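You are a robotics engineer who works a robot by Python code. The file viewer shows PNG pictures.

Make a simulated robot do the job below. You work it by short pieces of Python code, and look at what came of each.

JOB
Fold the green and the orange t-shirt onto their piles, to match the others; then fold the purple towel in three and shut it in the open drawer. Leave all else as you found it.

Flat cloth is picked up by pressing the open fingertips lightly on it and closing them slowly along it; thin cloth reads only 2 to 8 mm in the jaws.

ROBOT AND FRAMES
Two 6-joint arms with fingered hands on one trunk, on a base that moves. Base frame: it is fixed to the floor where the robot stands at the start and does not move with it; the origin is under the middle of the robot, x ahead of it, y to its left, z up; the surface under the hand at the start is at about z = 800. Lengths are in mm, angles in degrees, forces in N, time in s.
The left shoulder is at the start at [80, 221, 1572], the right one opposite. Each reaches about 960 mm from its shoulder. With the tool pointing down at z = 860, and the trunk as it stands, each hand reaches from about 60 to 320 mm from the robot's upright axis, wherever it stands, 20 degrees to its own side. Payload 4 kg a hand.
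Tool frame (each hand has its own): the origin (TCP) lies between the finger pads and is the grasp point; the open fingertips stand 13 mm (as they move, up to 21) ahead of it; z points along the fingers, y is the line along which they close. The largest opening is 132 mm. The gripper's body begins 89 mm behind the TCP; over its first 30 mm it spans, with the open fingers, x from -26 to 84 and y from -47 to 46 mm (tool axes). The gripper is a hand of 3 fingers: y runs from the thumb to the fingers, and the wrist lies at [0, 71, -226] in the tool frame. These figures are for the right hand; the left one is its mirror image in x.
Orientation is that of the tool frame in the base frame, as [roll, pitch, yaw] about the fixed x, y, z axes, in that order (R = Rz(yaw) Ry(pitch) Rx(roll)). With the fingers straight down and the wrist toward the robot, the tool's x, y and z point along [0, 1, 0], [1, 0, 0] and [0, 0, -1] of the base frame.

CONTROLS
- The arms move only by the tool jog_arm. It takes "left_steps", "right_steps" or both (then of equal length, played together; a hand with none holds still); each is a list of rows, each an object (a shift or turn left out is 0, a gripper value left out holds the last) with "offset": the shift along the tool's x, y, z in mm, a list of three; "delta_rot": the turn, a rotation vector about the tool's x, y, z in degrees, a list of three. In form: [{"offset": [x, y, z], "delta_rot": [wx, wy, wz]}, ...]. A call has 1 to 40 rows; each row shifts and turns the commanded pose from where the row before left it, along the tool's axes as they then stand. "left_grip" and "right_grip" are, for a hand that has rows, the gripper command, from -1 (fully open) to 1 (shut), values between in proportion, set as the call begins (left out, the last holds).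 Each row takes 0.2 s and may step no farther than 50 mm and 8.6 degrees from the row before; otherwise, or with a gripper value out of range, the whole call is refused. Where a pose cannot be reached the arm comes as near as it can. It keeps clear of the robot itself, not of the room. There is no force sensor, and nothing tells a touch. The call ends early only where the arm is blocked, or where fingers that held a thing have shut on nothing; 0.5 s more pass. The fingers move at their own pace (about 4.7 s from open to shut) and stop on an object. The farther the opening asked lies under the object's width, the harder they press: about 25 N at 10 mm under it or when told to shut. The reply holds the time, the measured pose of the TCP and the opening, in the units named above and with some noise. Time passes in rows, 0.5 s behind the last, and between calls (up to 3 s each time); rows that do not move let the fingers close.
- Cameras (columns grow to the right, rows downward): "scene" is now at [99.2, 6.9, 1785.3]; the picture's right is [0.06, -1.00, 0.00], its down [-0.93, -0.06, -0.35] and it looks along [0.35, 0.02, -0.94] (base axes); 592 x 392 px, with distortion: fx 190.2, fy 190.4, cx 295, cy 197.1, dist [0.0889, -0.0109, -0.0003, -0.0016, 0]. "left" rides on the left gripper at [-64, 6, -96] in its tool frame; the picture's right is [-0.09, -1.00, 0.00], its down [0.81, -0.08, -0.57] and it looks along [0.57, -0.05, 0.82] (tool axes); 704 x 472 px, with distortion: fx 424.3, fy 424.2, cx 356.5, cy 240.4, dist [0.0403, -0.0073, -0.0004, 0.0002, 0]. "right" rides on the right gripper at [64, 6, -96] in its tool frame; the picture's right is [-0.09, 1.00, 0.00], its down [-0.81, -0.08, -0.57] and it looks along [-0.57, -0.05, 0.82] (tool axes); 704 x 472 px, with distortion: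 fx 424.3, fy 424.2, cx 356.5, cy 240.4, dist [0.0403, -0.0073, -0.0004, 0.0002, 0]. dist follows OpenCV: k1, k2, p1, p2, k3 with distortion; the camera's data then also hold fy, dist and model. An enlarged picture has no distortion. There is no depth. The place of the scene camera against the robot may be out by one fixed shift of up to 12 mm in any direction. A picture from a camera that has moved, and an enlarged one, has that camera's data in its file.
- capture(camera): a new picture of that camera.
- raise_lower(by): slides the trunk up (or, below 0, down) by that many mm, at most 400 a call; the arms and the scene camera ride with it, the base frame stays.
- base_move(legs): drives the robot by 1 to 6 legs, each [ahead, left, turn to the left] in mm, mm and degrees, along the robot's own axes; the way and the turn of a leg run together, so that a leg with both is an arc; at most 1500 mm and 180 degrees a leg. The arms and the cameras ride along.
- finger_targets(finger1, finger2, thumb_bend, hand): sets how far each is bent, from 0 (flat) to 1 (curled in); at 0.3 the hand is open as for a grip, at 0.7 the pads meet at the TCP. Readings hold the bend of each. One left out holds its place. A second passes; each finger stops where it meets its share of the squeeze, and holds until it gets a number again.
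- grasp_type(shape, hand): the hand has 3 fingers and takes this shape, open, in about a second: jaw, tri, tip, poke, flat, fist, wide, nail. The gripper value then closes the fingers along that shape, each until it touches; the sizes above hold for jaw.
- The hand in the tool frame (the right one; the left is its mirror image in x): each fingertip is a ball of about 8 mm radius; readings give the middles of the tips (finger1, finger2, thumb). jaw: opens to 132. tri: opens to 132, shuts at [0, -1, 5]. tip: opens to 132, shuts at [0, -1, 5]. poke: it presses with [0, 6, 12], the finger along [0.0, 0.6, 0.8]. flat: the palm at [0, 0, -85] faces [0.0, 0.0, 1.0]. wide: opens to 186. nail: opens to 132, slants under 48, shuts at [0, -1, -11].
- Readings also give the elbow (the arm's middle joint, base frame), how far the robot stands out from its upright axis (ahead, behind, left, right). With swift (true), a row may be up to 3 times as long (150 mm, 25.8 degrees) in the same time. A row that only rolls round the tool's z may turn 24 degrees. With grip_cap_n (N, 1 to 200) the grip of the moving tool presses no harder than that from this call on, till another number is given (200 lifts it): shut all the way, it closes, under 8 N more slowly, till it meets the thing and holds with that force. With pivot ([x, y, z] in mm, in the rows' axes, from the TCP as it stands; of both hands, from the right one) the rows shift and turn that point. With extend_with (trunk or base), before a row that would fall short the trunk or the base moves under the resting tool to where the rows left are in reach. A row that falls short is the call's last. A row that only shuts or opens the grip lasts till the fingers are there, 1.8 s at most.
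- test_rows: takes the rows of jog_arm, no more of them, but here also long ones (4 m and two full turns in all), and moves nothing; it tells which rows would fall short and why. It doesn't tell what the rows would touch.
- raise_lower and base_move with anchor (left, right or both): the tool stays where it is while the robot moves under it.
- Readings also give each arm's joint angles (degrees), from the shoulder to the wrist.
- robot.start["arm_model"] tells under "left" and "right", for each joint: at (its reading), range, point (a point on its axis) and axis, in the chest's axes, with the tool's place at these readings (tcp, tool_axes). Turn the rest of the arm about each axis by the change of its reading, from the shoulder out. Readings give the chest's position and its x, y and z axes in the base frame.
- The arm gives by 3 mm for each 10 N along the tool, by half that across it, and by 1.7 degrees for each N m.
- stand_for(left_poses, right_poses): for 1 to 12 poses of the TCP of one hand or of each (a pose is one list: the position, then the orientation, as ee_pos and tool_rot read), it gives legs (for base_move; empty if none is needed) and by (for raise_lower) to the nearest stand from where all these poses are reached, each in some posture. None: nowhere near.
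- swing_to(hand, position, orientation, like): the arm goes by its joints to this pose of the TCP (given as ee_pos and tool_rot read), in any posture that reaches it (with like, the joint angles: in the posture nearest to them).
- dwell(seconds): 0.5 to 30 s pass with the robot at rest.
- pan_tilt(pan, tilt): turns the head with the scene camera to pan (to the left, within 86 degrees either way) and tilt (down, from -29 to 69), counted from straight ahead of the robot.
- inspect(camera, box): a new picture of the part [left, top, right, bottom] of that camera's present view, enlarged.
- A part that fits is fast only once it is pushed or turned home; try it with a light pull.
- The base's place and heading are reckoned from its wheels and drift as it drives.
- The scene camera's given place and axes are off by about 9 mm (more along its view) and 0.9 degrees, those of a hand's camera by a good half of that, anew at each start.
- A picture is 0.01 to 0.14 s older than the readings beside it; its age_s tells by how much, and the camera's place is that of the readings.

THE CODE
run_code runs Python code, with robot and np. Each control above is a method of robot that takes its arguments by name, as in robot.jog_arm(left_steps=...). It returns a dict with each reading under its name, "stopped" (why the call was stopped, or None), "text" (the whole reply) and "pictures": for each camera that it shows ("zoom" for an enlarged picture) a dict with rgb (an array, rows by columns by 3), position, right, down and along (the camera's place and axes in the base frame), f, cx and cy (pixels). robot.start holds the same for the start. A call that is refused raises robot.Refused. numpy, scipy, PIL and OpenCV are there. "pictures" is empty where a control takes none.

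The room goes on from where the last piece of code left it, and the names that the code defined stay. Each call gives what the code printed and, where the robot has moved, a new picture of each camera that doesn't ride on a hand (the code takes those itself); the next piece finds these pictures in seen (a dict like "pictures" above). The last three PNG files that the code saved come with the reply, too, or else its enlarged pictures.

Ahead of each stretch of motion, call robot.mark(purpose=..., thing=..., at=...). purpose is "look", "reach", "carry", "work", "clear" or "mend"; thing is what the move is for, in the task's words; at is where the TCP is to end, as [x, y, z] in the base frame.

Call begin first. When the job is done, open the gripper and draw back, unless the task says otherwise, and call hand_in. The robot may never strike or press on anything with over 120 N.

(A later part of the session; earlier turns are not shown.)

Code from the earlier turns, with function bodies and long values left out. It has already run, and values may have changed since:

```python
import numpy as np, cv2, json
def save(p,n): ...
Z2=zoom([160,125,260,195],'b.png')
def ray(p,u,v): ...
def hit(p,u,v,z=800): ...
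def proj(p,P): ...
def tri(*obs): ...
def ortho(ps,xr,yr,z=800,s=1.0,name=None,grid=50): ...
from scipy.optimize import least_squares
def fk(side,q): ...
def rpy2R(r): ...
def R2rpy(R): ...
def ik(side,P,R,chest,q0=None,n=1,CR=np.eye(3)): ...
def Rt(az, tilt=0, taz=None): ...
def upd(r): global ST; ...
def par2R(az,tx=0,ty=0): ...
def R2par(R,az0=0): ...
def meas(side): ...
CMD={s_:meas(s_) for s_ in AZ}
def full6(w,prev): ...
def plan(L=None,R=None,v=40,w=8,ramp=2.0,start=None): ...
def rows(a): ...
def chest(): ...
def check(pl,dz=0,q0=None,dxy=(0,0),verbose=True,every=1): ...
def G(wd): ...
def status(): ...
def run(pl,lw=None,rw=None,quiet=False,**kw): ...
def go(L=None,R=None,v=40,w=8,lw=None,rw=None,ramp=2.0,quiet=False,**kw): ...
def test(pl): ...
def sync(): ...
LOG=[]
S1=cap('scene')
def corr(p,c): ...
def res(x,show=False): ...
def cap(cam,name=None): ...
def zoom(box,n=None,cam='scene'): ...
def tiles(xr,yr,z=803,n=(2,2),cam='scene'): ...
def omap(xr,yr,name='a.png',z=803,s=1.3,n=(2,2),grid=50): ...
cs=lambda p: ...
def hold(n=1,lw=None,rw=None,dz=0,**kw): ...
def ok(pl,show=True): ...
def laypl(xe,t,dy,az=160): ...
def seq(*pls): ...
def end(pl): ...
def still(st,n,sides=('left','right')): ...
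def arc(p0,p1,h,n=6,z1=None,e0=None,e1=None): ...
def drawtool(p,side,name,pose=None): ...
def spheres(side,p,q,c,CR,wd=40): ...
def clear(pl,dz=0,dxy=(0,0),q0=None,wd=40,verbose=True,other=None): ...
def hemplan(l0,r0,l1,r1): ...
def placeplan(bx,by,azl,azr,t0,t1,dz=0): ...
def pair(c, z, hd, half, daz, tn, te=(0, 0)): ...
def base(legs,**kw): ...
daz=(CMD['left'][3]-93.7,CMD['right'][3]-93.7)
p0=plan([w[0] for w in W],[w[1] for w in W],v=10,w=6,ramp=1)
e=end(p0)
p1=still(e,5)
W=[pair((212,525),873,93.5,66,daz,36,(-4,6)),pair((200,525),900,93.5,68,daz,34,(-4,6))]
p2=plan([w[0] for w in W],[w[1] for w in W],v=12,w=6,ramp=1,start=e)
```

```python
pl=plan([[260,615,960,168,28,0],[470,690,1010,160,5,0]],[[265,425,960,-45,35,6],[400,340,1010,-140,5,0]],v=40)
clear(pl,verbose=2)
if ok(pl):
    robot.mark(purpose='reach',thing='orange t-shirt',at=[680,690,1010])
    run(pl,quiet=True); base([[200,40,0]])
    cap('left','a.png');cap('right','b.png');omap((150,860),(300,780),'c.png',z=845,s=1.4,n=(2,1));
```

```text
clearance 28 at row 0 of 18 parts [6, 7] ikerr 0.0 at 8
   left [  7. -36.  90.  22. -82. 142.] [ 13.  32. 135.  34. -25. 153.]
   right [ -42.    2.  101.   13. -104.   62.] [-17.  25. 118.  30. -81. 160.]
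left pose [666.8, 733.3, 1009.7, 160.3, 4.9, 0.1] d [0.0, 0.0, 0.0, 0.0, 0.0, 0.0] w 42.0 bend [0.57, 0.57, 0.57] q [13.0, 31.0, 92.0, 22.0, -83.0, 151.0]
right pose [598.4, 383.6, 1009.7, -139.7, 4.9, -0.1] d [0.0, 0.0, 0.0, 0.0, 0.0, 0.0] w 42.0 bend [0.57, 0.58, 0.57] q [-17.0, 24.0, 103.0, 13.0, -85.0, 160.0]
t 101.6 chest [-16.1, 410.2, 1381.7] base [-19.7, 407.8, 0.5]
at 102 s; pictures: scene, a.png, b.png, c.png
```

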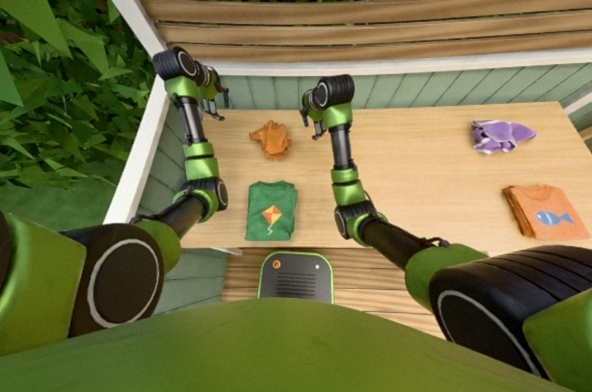

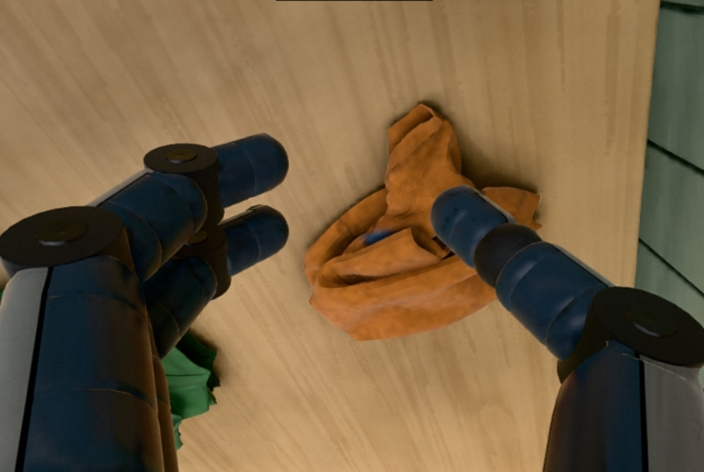

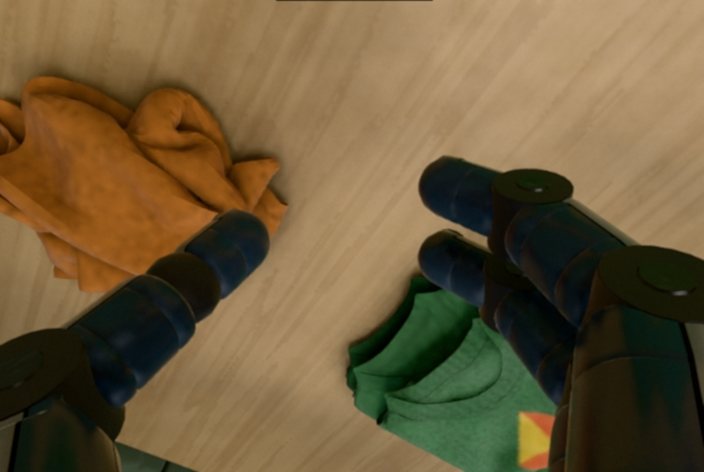

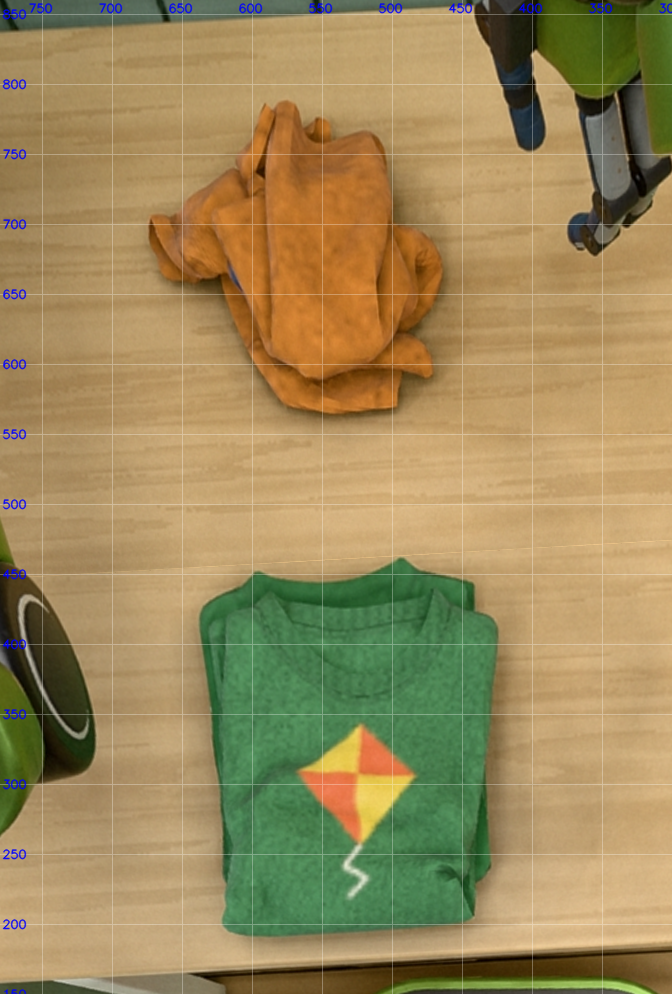

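```python
pl=plan(None,[[470,470,960,-112,2,0],[352,520,900,-90,0,0],[345,521,866,-90,0,0]],v=32,ramp=2.5)
clear(pl,wd=110,verbose=2)
if ok(pl):
    robot.mark(purpose='mend',thing='green t-shirt',at=[374,533,863])
    run(pl,rw=104)
    cap('right','b.png');zoom([235,165,325,250],'c.png');
```

```text
clearance 79 at row 11 of 14 parts [19, 5] ikerr 0.0 at 14
   left [ 13.  31.  90.  22. -82. 151.] [ 13.  31.  90.  22. -82. 151.]
   right [-42.   2. 102.  13. -90. 136.] [-18.  25. 112.  28. -82. 160.]
left pose [667.5, 733.5, 1009.4, 160.3, 4.9, 0.1] d [0.7, 0.2, -0.3, 0.0, 0.0, 0.0] w 42.0 bend [0.57, 0.57, 0.57] q [13.0, 31.0, 91.0, 22.0, -82.0, 151.0]
right pose [345.4, 521.0, 866.9, -90.1, 0.1, -0.0] d [0.4, 0.0, 0.9, -0.1, 0.1, -0.0] w 105.0 bend [0.39, 0.39, 0.38] q [-42.0, 2.0, 109.0, 28.0, -82.0, 136.0]
t 104.8 chest [-16.3, 410.5, 1381.7] base [-19.7, 407.8, 0.5]
at 105 s; pictures: scene, b.png, c.png
```

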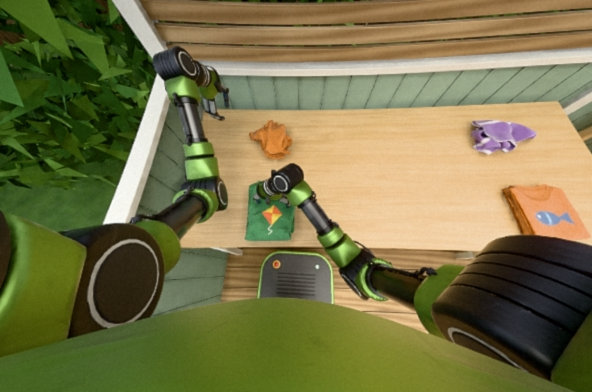

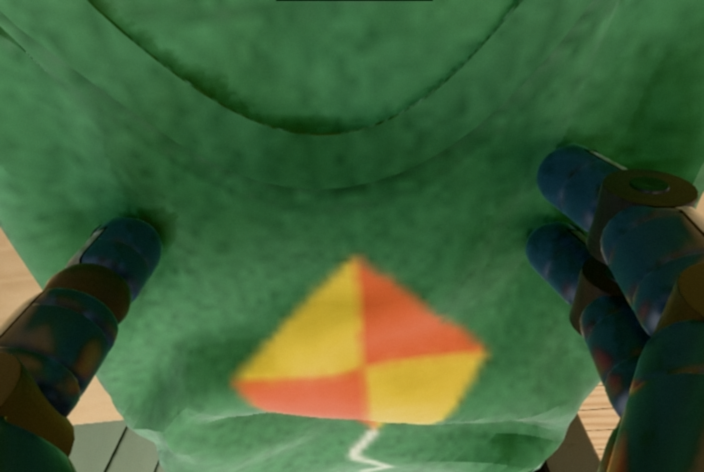

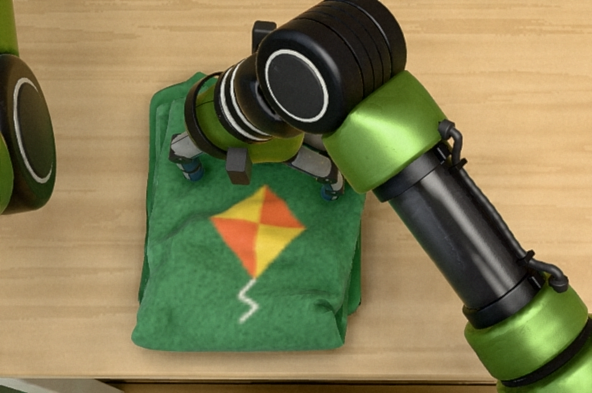

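```python
go(None,[[375,533,865,-90,0,0]],v=8,ramp=1)
robot.mark(purpose='reach',thing='orange t-shirt',at=[590,470,900])
pl=plan(None,[[378,531,905,-92,0,0],[500,450,960,-120,3,0],[590,420,950,-135,3,0]],v=36)
if ok(pl): run(pl,rw=50)
cap('right','b.png');omap((150,860),(300,780),'c.png',z=845,s=1.4,n=(2,1));
```

```text
left pose [667.3, 733.5, 1009.4, 160.3, 4.9, 0.1] d [0.5, 0.2, -0.3, 0.0, 0.0, 0.0] w 42.0 bend [0.57, 0.57, 0.57] q [13.0, 31.0, 91.0, 22.0, -83.0, 151.0]
right pose [375.0, 533.0, 865.5, -90.1, 0.0, 0.0] d [0.0, 0.0, 0.5, -0.1, 0.0, 0.0] w 104.0 bend [0.38, 0.39, 0.38] q [-41.0, 6.0, 104.0, 29.0, -82.0, 134.0]
t 106.9 chest [-16.5, 410.5, 1381.7] base [-19.7, 407.8, 0.5]
left pose [667.4, 733.4, 1009.4, 160.3, 4.9, 0.1] d [0.6, 0.1, -0.3, 0.0, 0.0, 0.0] w 42.0 bend [0.57, 0.57, 0.57] q [13.0, 31.0, 92.0, 22.0, -83.0, 151.0]
right pose [590.4, 419.5, 949.9, -135.1, 3.0, -0.2] d [0.4, -0.5, -0.1, -0.1, 0.0, -0.2] w 49.8 bend [0.55, 0.55, 0.55] q [-21.0, 22.0, 96.0, 14.0, -78.0, 158.0]
t 109.6 chest [-15.4, 410.4, 1381.7] base [-19.7, 407.8, 0.5]
at 110 s; pictures: scene, b.png, c.png
```

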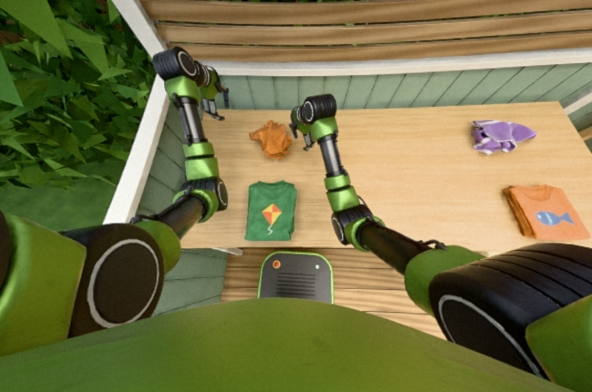

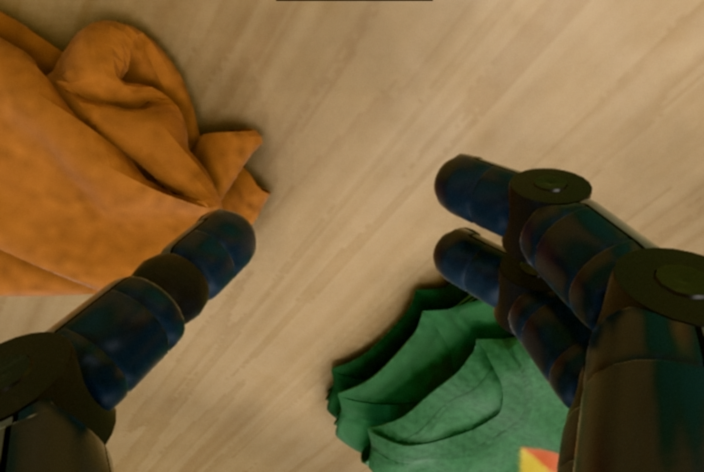

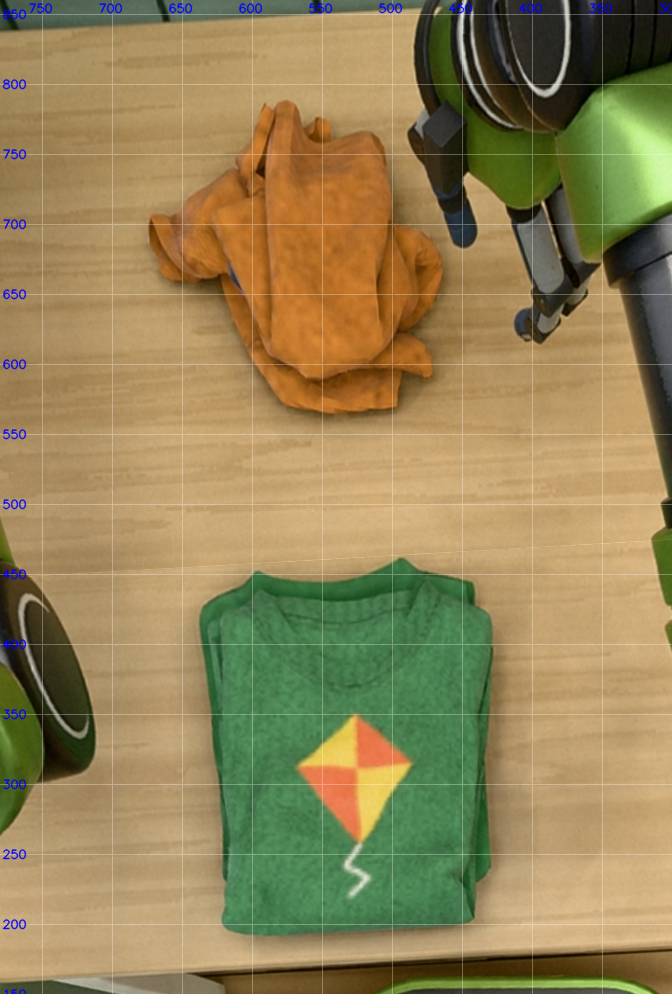

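```python
robot.mark(purpose='mend',thing='green t-shirt',at=[210,593,858])
base([[-230,-45,0]])
daz=(172-93.5,-17-93.5)
g=pair((209,529),856,93.5,63,daz,25,(-3,5)); pre=pair((188,529),905,93.5,64,daz,27,(-3,5))
pl=plan([[300,630,975,168,18,-2],pre[0]],[[270,410,965,-70,25,4],pre[1]],v=36)
clear(pl,wd=50,verbose=2)
if ok(pl):
    run(pl,lw=50,rw=50)
    cap('left','a.png');cap('right','b.png');omap((120,620),(330,760),'c.png',z=848,s=1.8,n=(1,1));
```

```text
left pose [434.5, 688.3, 1008.9, 160.5, 4.9, 0.1] d [0.0, 0.0, 0.0, 0.0, 0.0, 0.0] w 42.0 bend [0.57, 0.57, 0.57] q [13.0, 31.0, 92.0, 22.0, -83.0, 151.0]
right pose [358.4, 374.5, 949.8, -134.9, 3.0, -0.2] d [0.0, 0.0, 0.0, 0.0, 0.0, 0.0] w 49.8 bend [0.55, 0.55, 0.55] q [-21.0, 22.0, 96.0, 14.0, -78.0, 158.0]
t 112.2 chest [-247.2, 363.4, 1381.7] base [-253.3, 361.9, 0.7]
clearance 17 at row 18 of 18 parts [6, 7] ikerr 0.0 at 18
   left [  7. -29.  90.  20. -82. 151.] [ 13.  31. 132.  22. -38. 159.]
   right [ -40.   10.   94.   14. -112.   62.] [-21.  23. 113.  32. -77. 157.]
left pose [182.8, 593.0, 905.7, 172.2, 27.2, -1.0] d [-1.3, 0.1, 0.7, 0.2, 0.1, 0.3] w 49.5 bend [0.55, 0.55, 0.55] q [6.0, -29.0, 132.0, 19.0, -38.0, 157.0]
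right pose [191.2, 464.7, 905.3, -16.9, 26.7, 6.7] d [-0.7, -0.4, 0.3, 0.1, 0.1, 0.1] w 49.8 bend [0.55, 0.55, 0.55] q [-40.0, 9.0, 107.0, 23.0, -112.0, 62.0]
t 116.4 chest [-250.9, 363.0, 1381.7] base [-253.3, 361.9, 0.7]
at 116 s; pictures: scene, a.png, b.png, c.png
```

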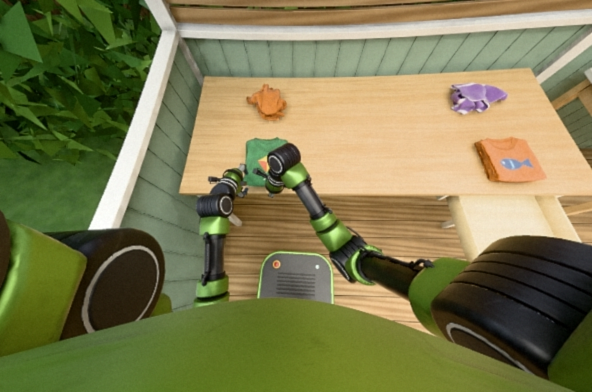

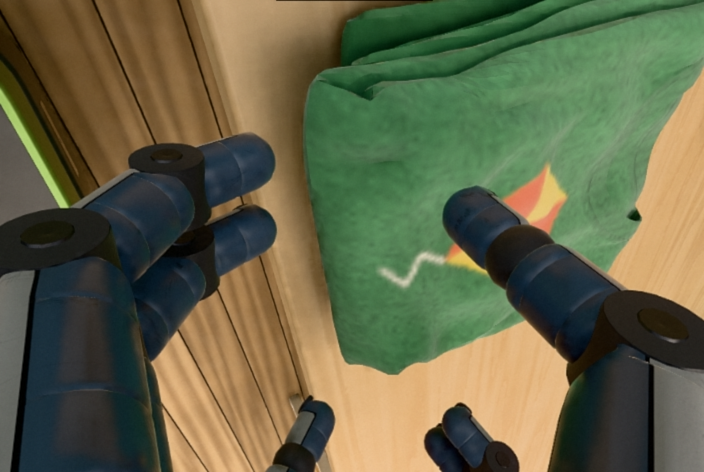

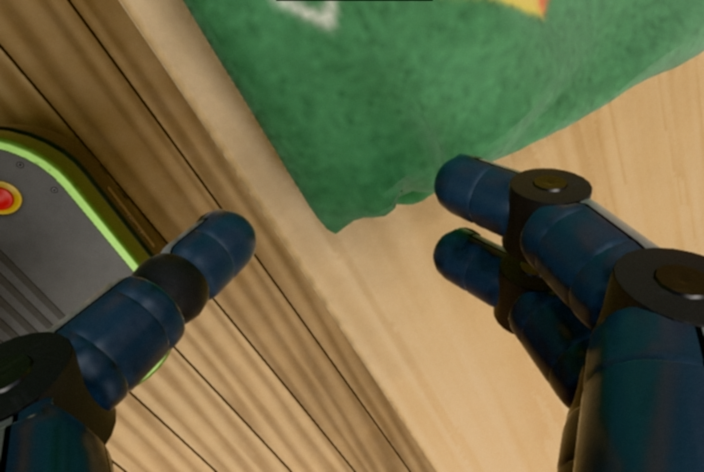

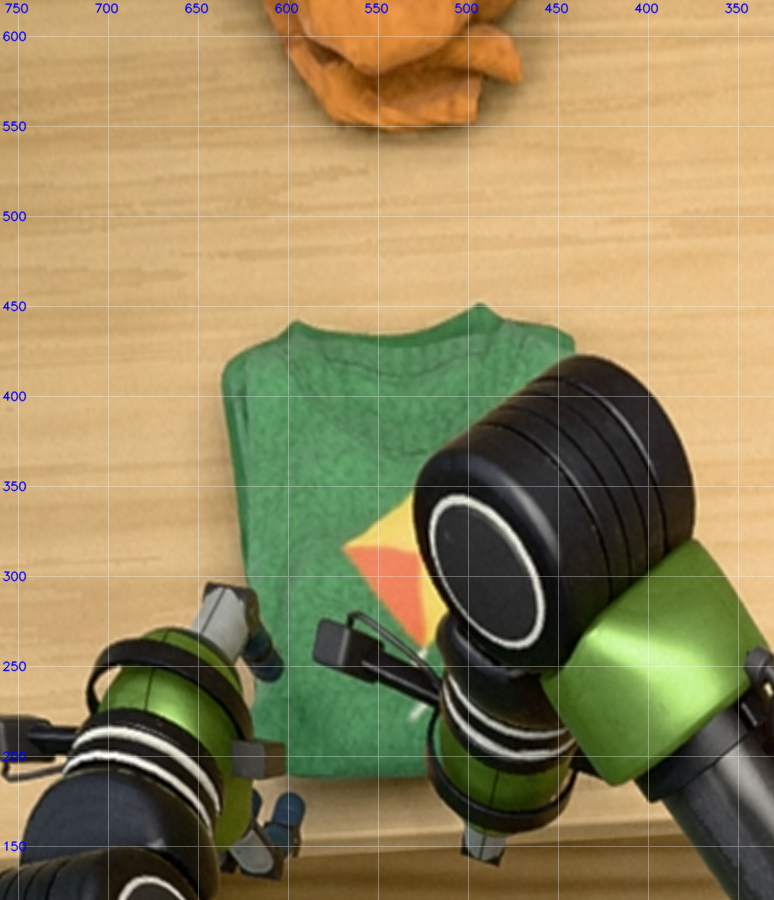

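```python
l=[p for p in LOG if p['cam']=='left'][-1]; r_=[p for p in LOG if p['cam']=='right'][-1]; sc=[p for p in LOG if p['cam']=='scene'][-1]
def mp(x,y,z,p=None):
    p=p or [q for q in LOG if q['cam']=='scene'][-1]; u=proj(p,[x,y,z]); return (p,u[0],u[1])
print('R corner',tri((l,346,361),(r_,335,233)))
print('kite L',tri((l,549,163),mp(315,570,848)),'string end',tri((l,380,270),(r_,265,2)),tri((l,380,270),mp(221,531,848)),'kite bottom',tri((l,447,261),mp(260,523,848)))
for z in (840,850): print(z,[hit(l,u,v,z).round() for u,v in[(312,80),(304,130),(318,250),(346,361),(346,25),(343,60)]],hit(r_,335,233,z).round(),hit(r_,250,100,z).round())
```

```text
R corner (array([201.5, 438. , 836.1]), [0.4, 0.4])
kite L (array([300.4, 563.4, 870.9]), [0.5, 0.5]) string end (array([212. , 526.8, 860.8]), [0.9, 0.9]) (array([213.2, 527.8, 862.1]), [0.8, 0.8]) kite bottom (array([250.6, 519.4, 864.5]), [0.5, 0.5])
840 [array([197., 613., 840.]), array([191., 594., 840.]), array([190., 534., 840.]), array([199., 443., 840.]), array([212., 629., 840.]), array([210., 618., 840.])] [201. 440. 840.] [196. 503. 840.]
850 [array([193., 616., 850.]), array([188., 598., 850.]), array([187., 542., 850.]), array([196., 457., 850.]), array([207., 631., 850.]), array([205., 620., 850.])] [200. 444. 850.] [194. 503. 850.]
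at 116 s; pictures: none, as the robot has not moved
```

```python
g=pair((210,529),851,93,63,daz,26,(-3,5)); mid=pair((199,529),874,93,63.5,daz,26,(-3,5))
pl=plan([mid[0],g[0]],[mid[1],g[1]],v=18)
clear(pl,wd=50,verbose=2)
if ok(pl):
    run(pl)
    a=plan([g[0][:2]+[855]],[g[1][:2]+[855]],v=0.6,ramp=0); run(a,lw=0,rw=0)
    cap('left','a.png');cap('right','b.png');
```

```text
clearance 15 at row 6 of 6 parts [6, 7] ikerr 0.0 at 6
   left [  6. -28. 120.  21. -38. 152.] [  7. -24. 131.  24. -33. 155.]
   right [ -40.   10.   95.   22. -112.   57.] [ -38.   11.  106.   23. -105.   62.]
left pose [205.5, 592.0, 852.1, 171.3, 26.2, -1.6] d [-1.2, 0.1, 1.1, -0.2, 0.1, 0.0] w 49.5 bend [0.55, 0.55, 0.55] q [6.0, -25.0, 121.0, 23.0, -32.0, 152.0]
right pose [212.6, 465.6, 851.6, -17.4, 25.9, 6.4] d [-0.7, -0.5, 0.6, 0.1, 0.2, 0.1] w 49.8 bend [0.55, 0.55, 0.55] q [-38.0, 10.0, 97.0, 22.0, -105.0, 57.0]
t 118.0 chest [-250.9, 362.9, 1381.7] base [-253.3, 361.9, 0.7]
left pose [205.8, 591.1, 855.9, 171.3, 26.2, -1.6] d [-0.9, -0.8, 0.9, -0.2, 0.1, 0.0] w 6.5 bend [0.72, 0.73, 0.63] q [6.0, -25.0, 122.0, 23.0, -33.0, 152.0]
right pose [212.7, 465.5, 855.6, -17.4, 25.9, 6.4] d [-0.6, -0.6, 0.6, 0.1, 0.2, 0.1] w 1.5 bend [0.67, 0.68, 0.7] q [-38.0, 10.0, 97.0, 22.0, -106.0, 58.0]
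t 122.3 chest [-251.1, 362.7, 1381.7] base [-253.3, 361.9, 0.7]
at 122 s; pictures: scene, a.png, b.png
```

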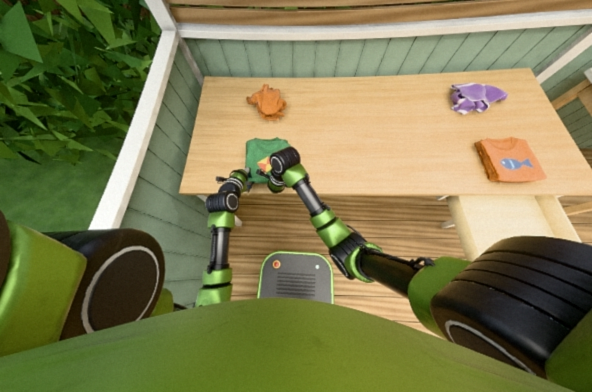

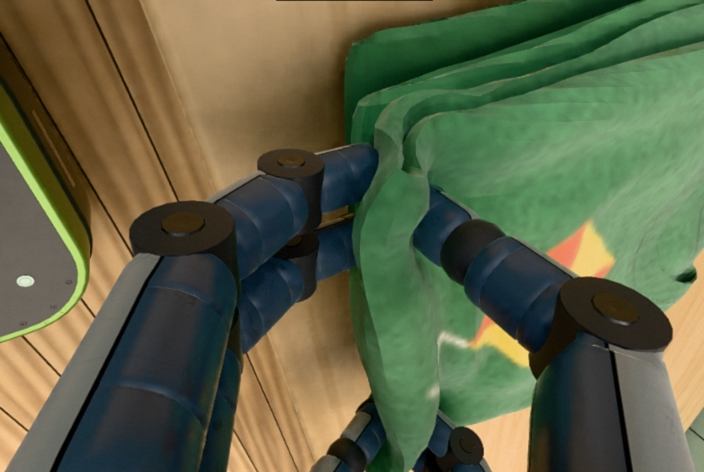

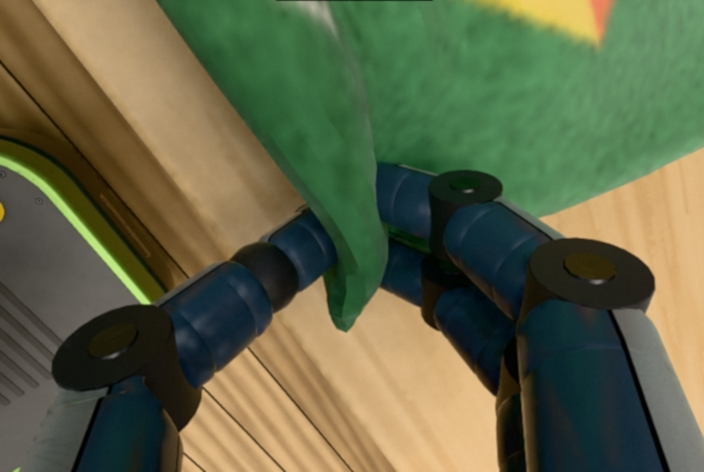

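```python
W=[pair((235,530),905,93,63,daz,29,(-3,5)),pair((330,536),1015,93.5,63.5,daz,38,(-4,6)),pair((430,542),1075,93.5,63.5,daz,43,(-4,6)),pair((478,545),1080,93.5,63.5,daz,43,(-4,6))]
pl=plan([w[0] for w in W],[w[1] for w in W],v=26,w=6)
clear(pl,wd=8,verbose=2)
if ok(pl):
    run(pl)
    l=cap('left','a.png');r_=cap('right','b.png');omap((120,620),(330,760),'c.png',z=838,s=1.8,n=(1,1));
```

```text
clearance 15 at row 2 of 17 parts [6, 7] ikerr 0.0 at 15
   left [  5. -24. 108.  16. -45. 152.] [  6.  17. 128.  23. -33. 163.]
   right [ -38.   11.   70.   16. -115.   43.] [ -27.   48.  101.   22. -105.   58.]
left pose [473.0, 608.2, 1081.6, 171.8, 43.1, -1.4] d [-1.1, -0.2, 1.6, -0.2, -0.0, -0.1] w 6.5 bend [0.73, 0.73, 0.63] q [4.0, 16.0, 110.0, 16.0, -44.0, 163.0]
right pose [480.7, 480.6, 1081.0, -17.1, 42.7, 8.4] d [-1.2, -1.0, 1.0, -0.1, 0.1, -0.2] w 1.5 bend [0.67, 0.68, 0.7] q [-27.0, 47.0, 73.0, 16.0, -107.0, 44.0]
t 127.1 chest [-248.0, 363.4, 1381.7] base [-253.3, 361.9, 0.7]
at 128 s; pictures: scene, a.png, b.png, c.png
```

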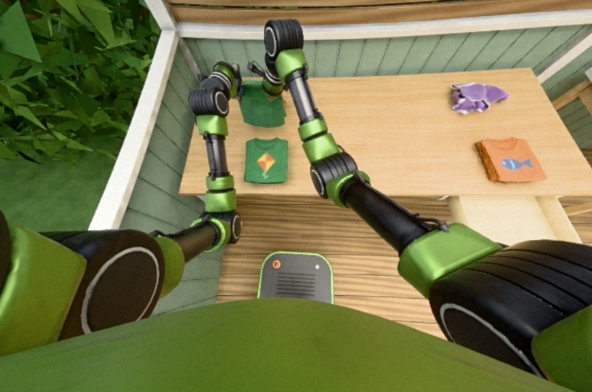

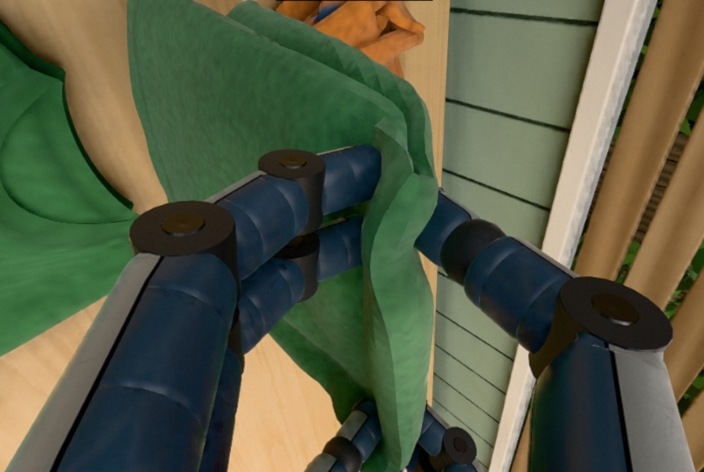

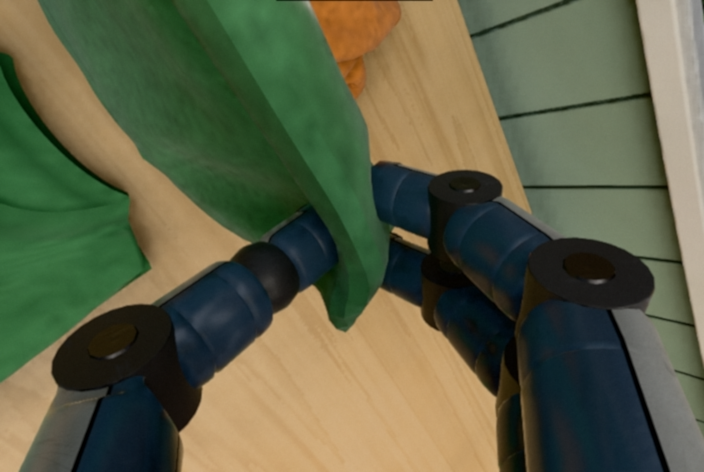

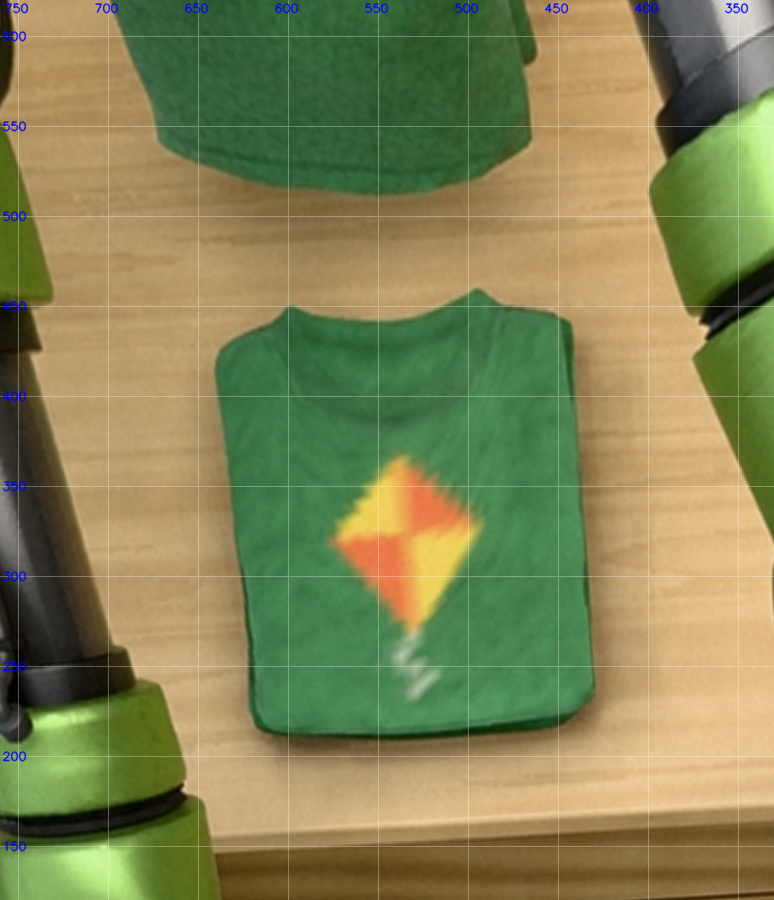

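```python
W=[pair((466,538),1043,93.5,63.5,daz,43,(-4,6)),pair((410,535),1000,93.5,63.5,daz,42,(-4,6)),pair((335,531),935,93.5,63.5,daz,40,(-4,6)),pair((278,528),888,93.5,63.5,daz,38,(-4,6)),pair((250,526.5),870,93.5,63.5,daz,38,(-4,6))]
pl=plan([w[0] for w in W],[w[1] for w in W],v=22,w=6)
if ok(pl):
    run(pl)
    l=cap('left','a.png');r_=cap('right','b.png');omap((120,620),(330,760),'c.png',z=850,s=1.8,n=(1,1));
```

```text
left pose [244.5, 589.4, 871.5, 172.1, 38.3, -1.7] d [-1.6, -0.5, 1.5, 0.1, 0.1, -0.1] w 6.5 bend [0.73, 0.73, 0.63] q [5.0, -24.0, 118.0, 37.0, -19.0, 139.0]
right pose [252.7, 462.3, 870.9, -16.9, 37.6, 8.4] d [-1.2, -0.8, 0.9, 0.1, 0.0, 0.1] w 1.5 bend [0.67, 0.68, 0.7] q [-38.0, 9.0, 100.0, 16.0, -97.0, 52.0]
t 131.7 chest [-250.6, 362.9, 1381.7] base [-253.3, 361.9, 0.7]
at 132 s; pictures: scene, a.png, b.png, c.png
```

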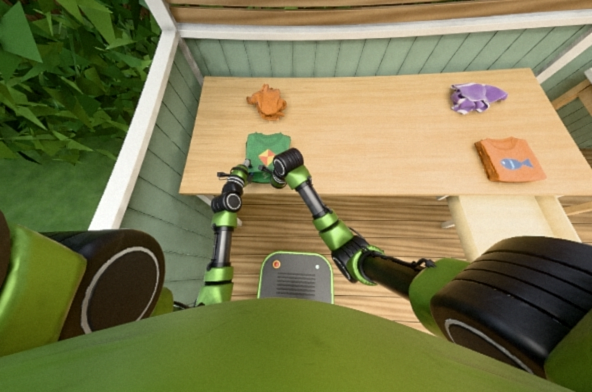

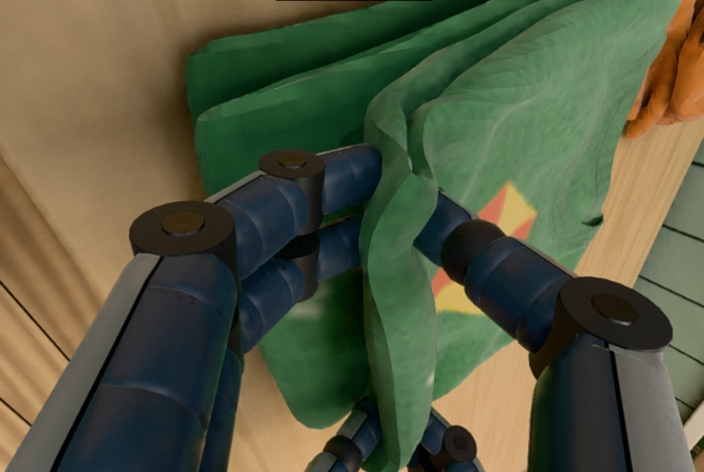

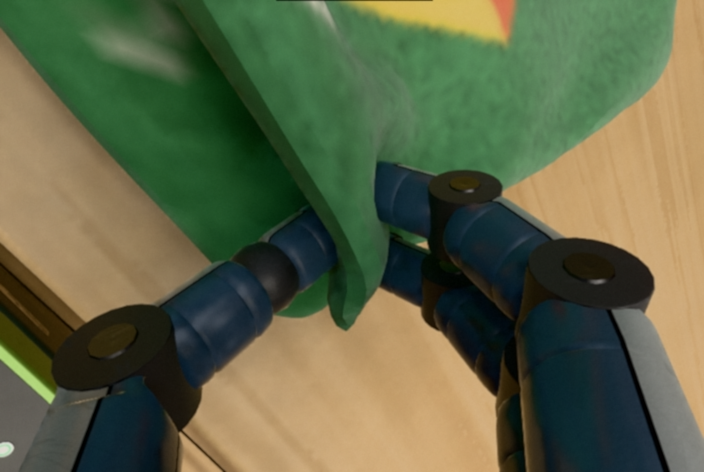

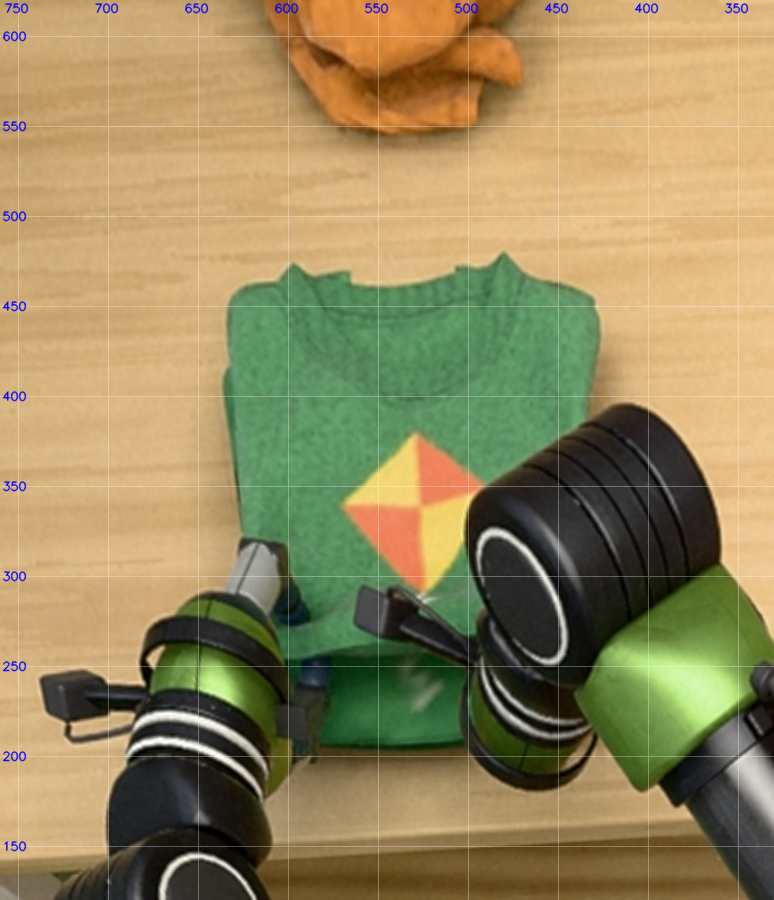

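```python
W=[pair((234,527),866,93.5,63.5,daz,38,(-4,6))]
p0=plan([w[0] for w in W],[w[1] for w in W],v=8,w=6,ramp=1); e=end(p0)
W=[pair((213,526),870,93.5,64,daz,38,(-4,6)),pair((198,526),905,93.5,68,daz,35,(-4,6))]
p2=plan([w[0] for w in W],[w[1] for w in W],v=12,w=6,ramp=1,start=e)
if ok(seq(p0,p2)):
    run(p0,quiet=True)
    robot.mark(purpose='clear',thing='green t-shirt',at=[196,593,905])
    run(seq(still(CMD,4),p2),lw=42,rw=42)
    l=cap('left','a.png');r_=cap('right','b.png');omap((120,620),(330,760),'c.png',z=850,s=1.8,n=(1,1));
```

```text
left pose [193.1, 593.9, 905.9, 172.2, 35.2, -1.8] d [-0.7, 0.0, 0.9, 0.2, -0.0, 0.1] w 43.0 bend [0.57, 0.57, 0.57] q [7.0, -31.0, 129.0, 32.0, -27.0, 144.0]
right pose [201.4, 457.0, 905.3, -17.0, 34.5, 8.1] d [-0.8, -1.1, 0.3, -0.0, -0.0, -0.0] w 43.0 bend [0.57, 0.57, 0.57] q [-40.0, 5.0, 110.0, 18.0, -106.0, 58.0]
t 137.1 chest [-251.0, 362.9, 1381.7] base [-253.3, 361.9, 0.7]
at 137 s; pictures: scene, a.png, b.png, c.png
```

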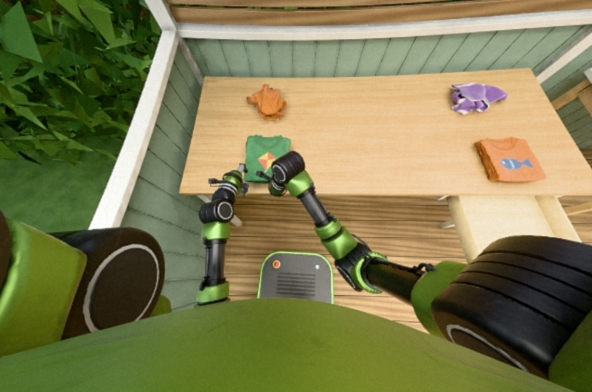

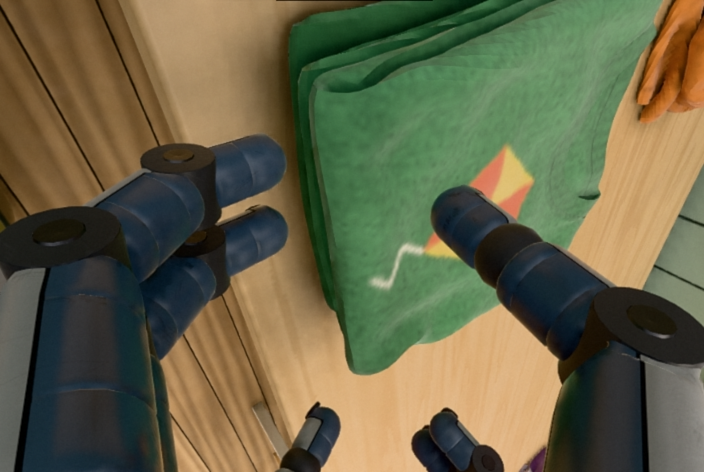

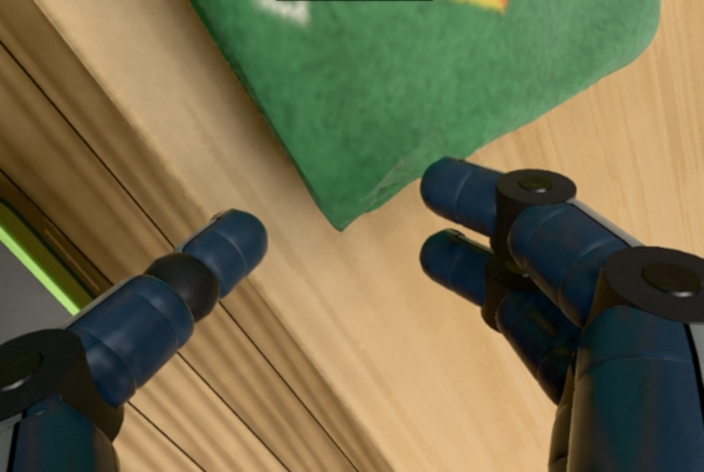

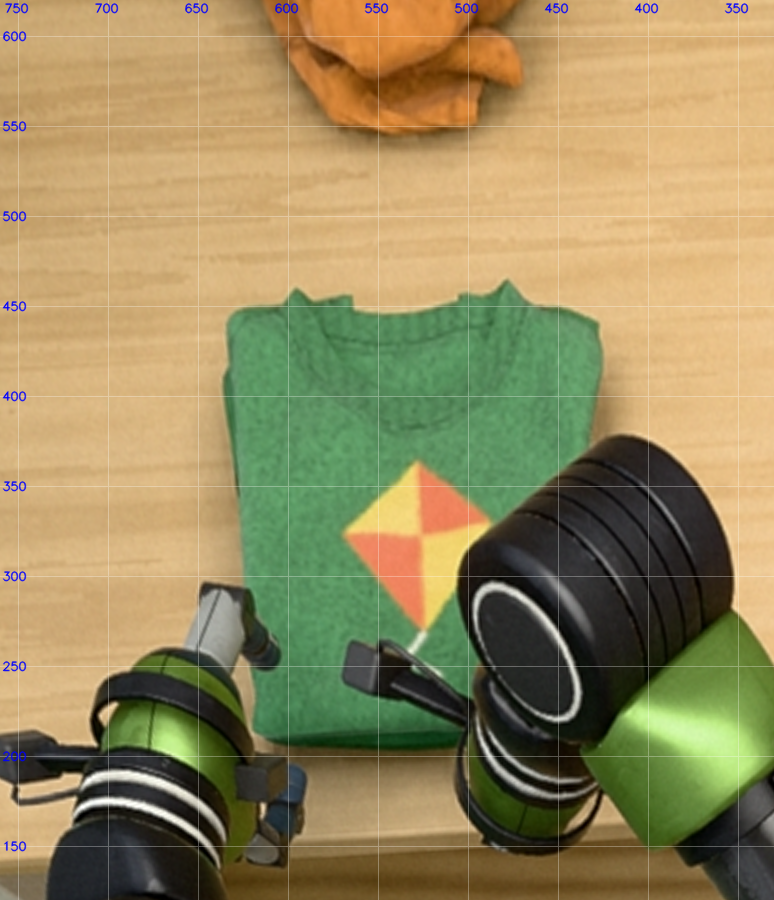

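```python
pl=plan([[260,615,965,168,28,0],[440,665,950,150,3,0]],[[262,425,965,-45,35,6],[350,400,950,-135,3,0]],v=40)
clear(pl,verbose=2)
if ok(pl):
    robot.mark(purpose='reach',thing='orange t-shirt',at=[690,660,830])
    run(pl,quiet=True,lw=50,rw=50); base([[250,45,-0.7]])
    l=cap('left','a.png');r_=cap('right','b.png');omap((520,860),(400,740),'c.png',z=815,s=2.6,n=(1,1));
```

```text
clearance 25 at row 0 of 18 parts [6, 7] ikerr 0.0 at 18
   left [  8. -31.  81.  22. -78. 140.] [ 12.  31. 132.  33. -27. 153.]
   right [ -40.    6.   93.   12. -106.   58.] [-24.  23. 113.  30. -74. 160.]
left pose [698.1, 704.5, 950.1, 149.5, 3.0, -0.2] d [0.0, 0.0, 0.0, 0.0, 0.0, 0.0] w 50.0 bend [0.55, 0.55, 0.55] q [12.0, 30.0, 83.0, 27.0, -79.0, 140.0]
right pose [605.5, 439.8, 950.2, -135.5, 3.0, -0.3] d [0.0, 0.0, 0.0, 0.0, 0.0, 0.0] w 50.5 bend [0.55, 0.55, 0.55] q [-24.0, 23.0, 95.0, 12.0, -77.0, 160.0]
t 143.7 chest [7.6, 409.8, 1381.7] base [0.1, 409.2, -0.2]
at 144 s; pictures: scene, a.png, b.png, c.png
```

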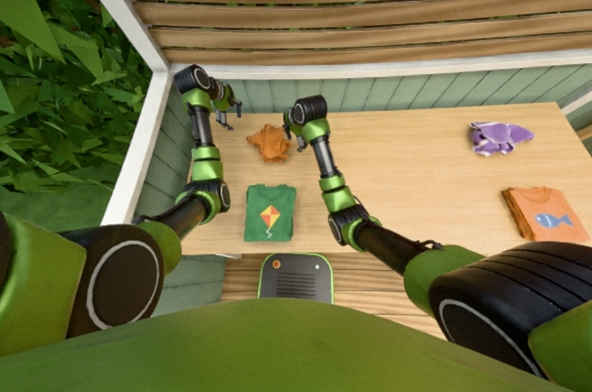

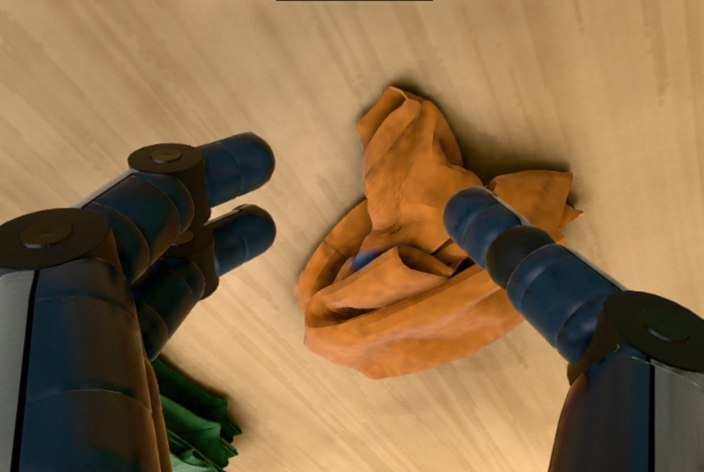

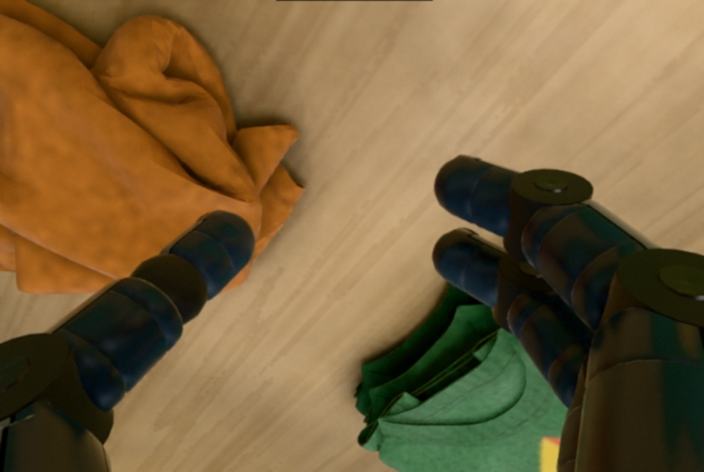

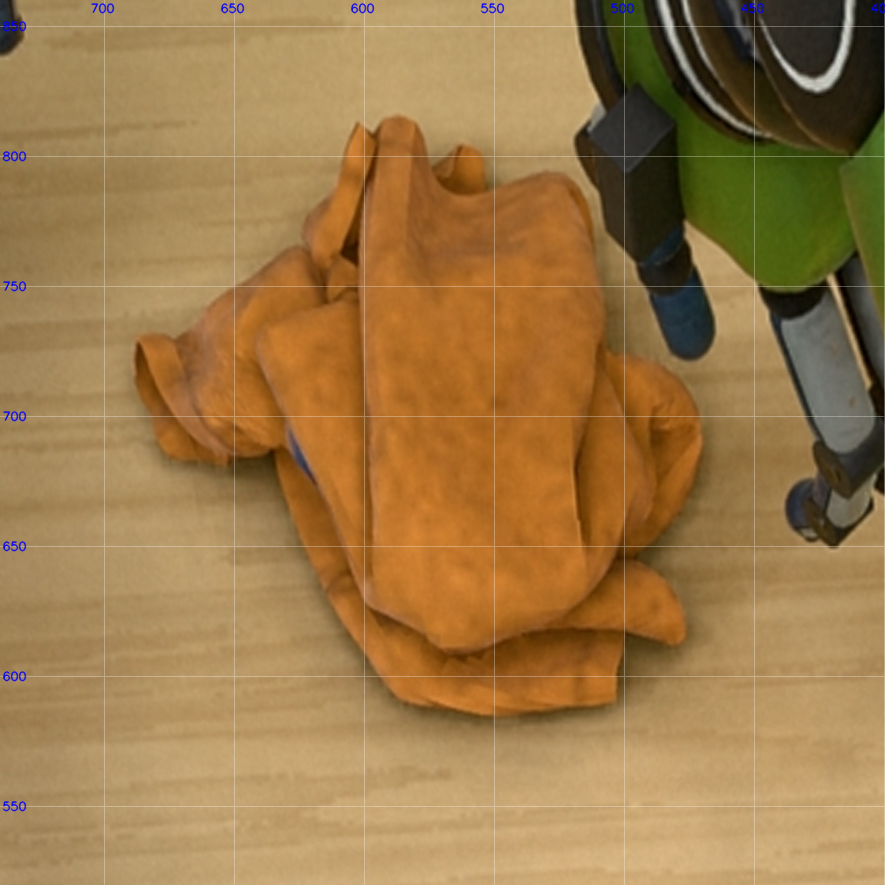

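```python
zl=zoom([310,70,610,270],'a.png','left'); zr=zoom([110,70,350,300],'b.png','right'); zl2=zoom([280,180,540,390],'c.png','left')
```

```text
at 144 s; pictures: a.png, b.png, c.png
```

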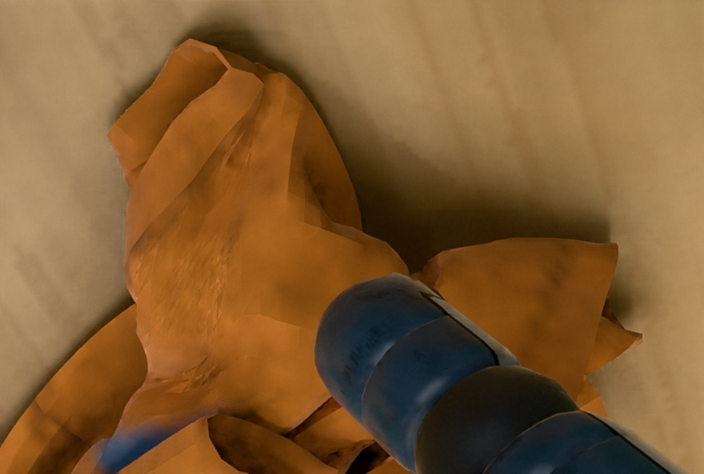

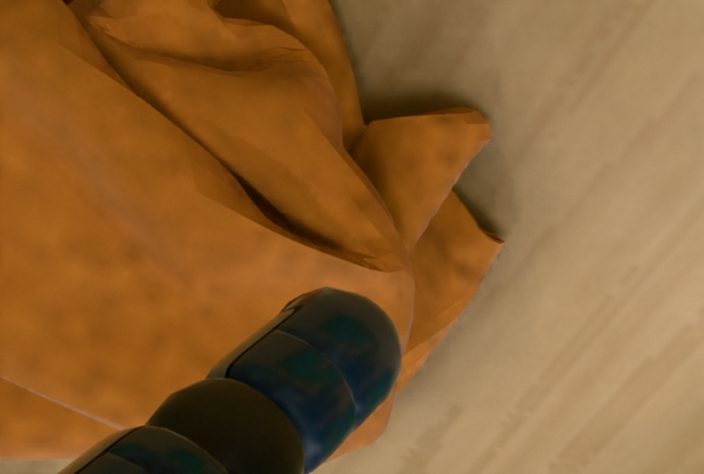

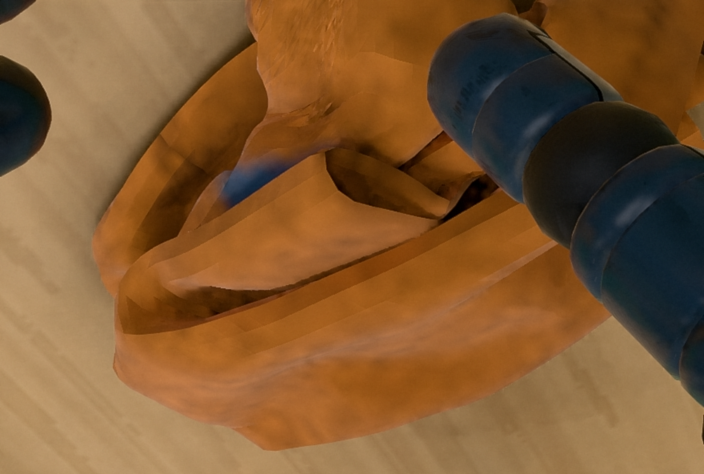

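```python
l=[p for p in LOG if p['cam']=='left'][-1]; r_=[p for p in LOG if p['cam']=='right'][-1]
print('far sleeve corner',tri((zl,616,244),mp(812,602,815)),'far tip2',tri((zl,640,338),mp(803,560,815)))
print('far piece base',tri((zl,438,252),mp(770,622,815)))
print('collar',tri((zl,190,39),mp(728,687,815)),tri((zl,109,133),mp(685,675,815)))
print('near tips',tri((zr,503,241),mp(590,503,815)),tri((zr,490,126),mp(614,477,815)))
print('hem corner near',tri((l,303,340),mp(627,598,815)),'hem open',tri((l,396,246),mp(730,640,815)))
# wall: lines along the table direction seen from two stands
def line_x(obs):
    # each obs: (pic,u,v); solve x at y=0 and z for a line heading 3.3 deg
    k=-np.tan(np.radians(3.2))
    def f(x):
        out=[]
        for p,u,v in obs:
            o,d=ray(p,u,v); t=(x[1]-o[2])/d[2]; P=o+d*t; out.append((P[0]-(x[0]+k*P[1]))*abs(d[2]))
        return out
    s_=least_squares(f,[900,1000]); return s_.x.round(),np.round(s_.fun,1)
la=[p for p in LOG if p['cam']=='left' and abs(p['st']['clock']-19.6)<.1][0]
s1=cs(S1); sN=[p for p in LOG if p['cam']=='scene'][-1]
print('rail lower edge',line_x([(la,535,200),(s1,300,109),(sN,400,78)]))
print('table edge',line_x([(la,440,100),(s1,300,132),(sN,400,110)]))
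```

```text
far sleeve corner (array([799.8, 600.3, 825.1]), [2.6, 2.6]) far tip2 (array([803.2, 560.4, 813.9]), [0.7, 0.7])
far piece base (array([757.5, 619.9, 826.6]), [2.6, 2.6])
collar (array([723. , 690.3, 815.9]), [5.4, 5.4]) (array([692.5, 678.9, 804.4]), [0.4, 0.4])
near tips (array([596.7, 504.5, 804.3]), [0.3, 0.3]) (array([620.6, 477.8, 804.6]), [0.1, 0.1])
hem corner near (array([602.5, 585.8, 856.7]), [3.4, 3.4]) hem open (array([690.5, 627. , 863. ]), [1.9, 1.9])
rail lower edge (array([945., 970.]), array([-1.8,  5.1, -4. ]))
table edge (array([928., 810.]), array([-0.9,  4.2, -3.8]))
at 144 s; pictures: none, as the robot has not moved
```

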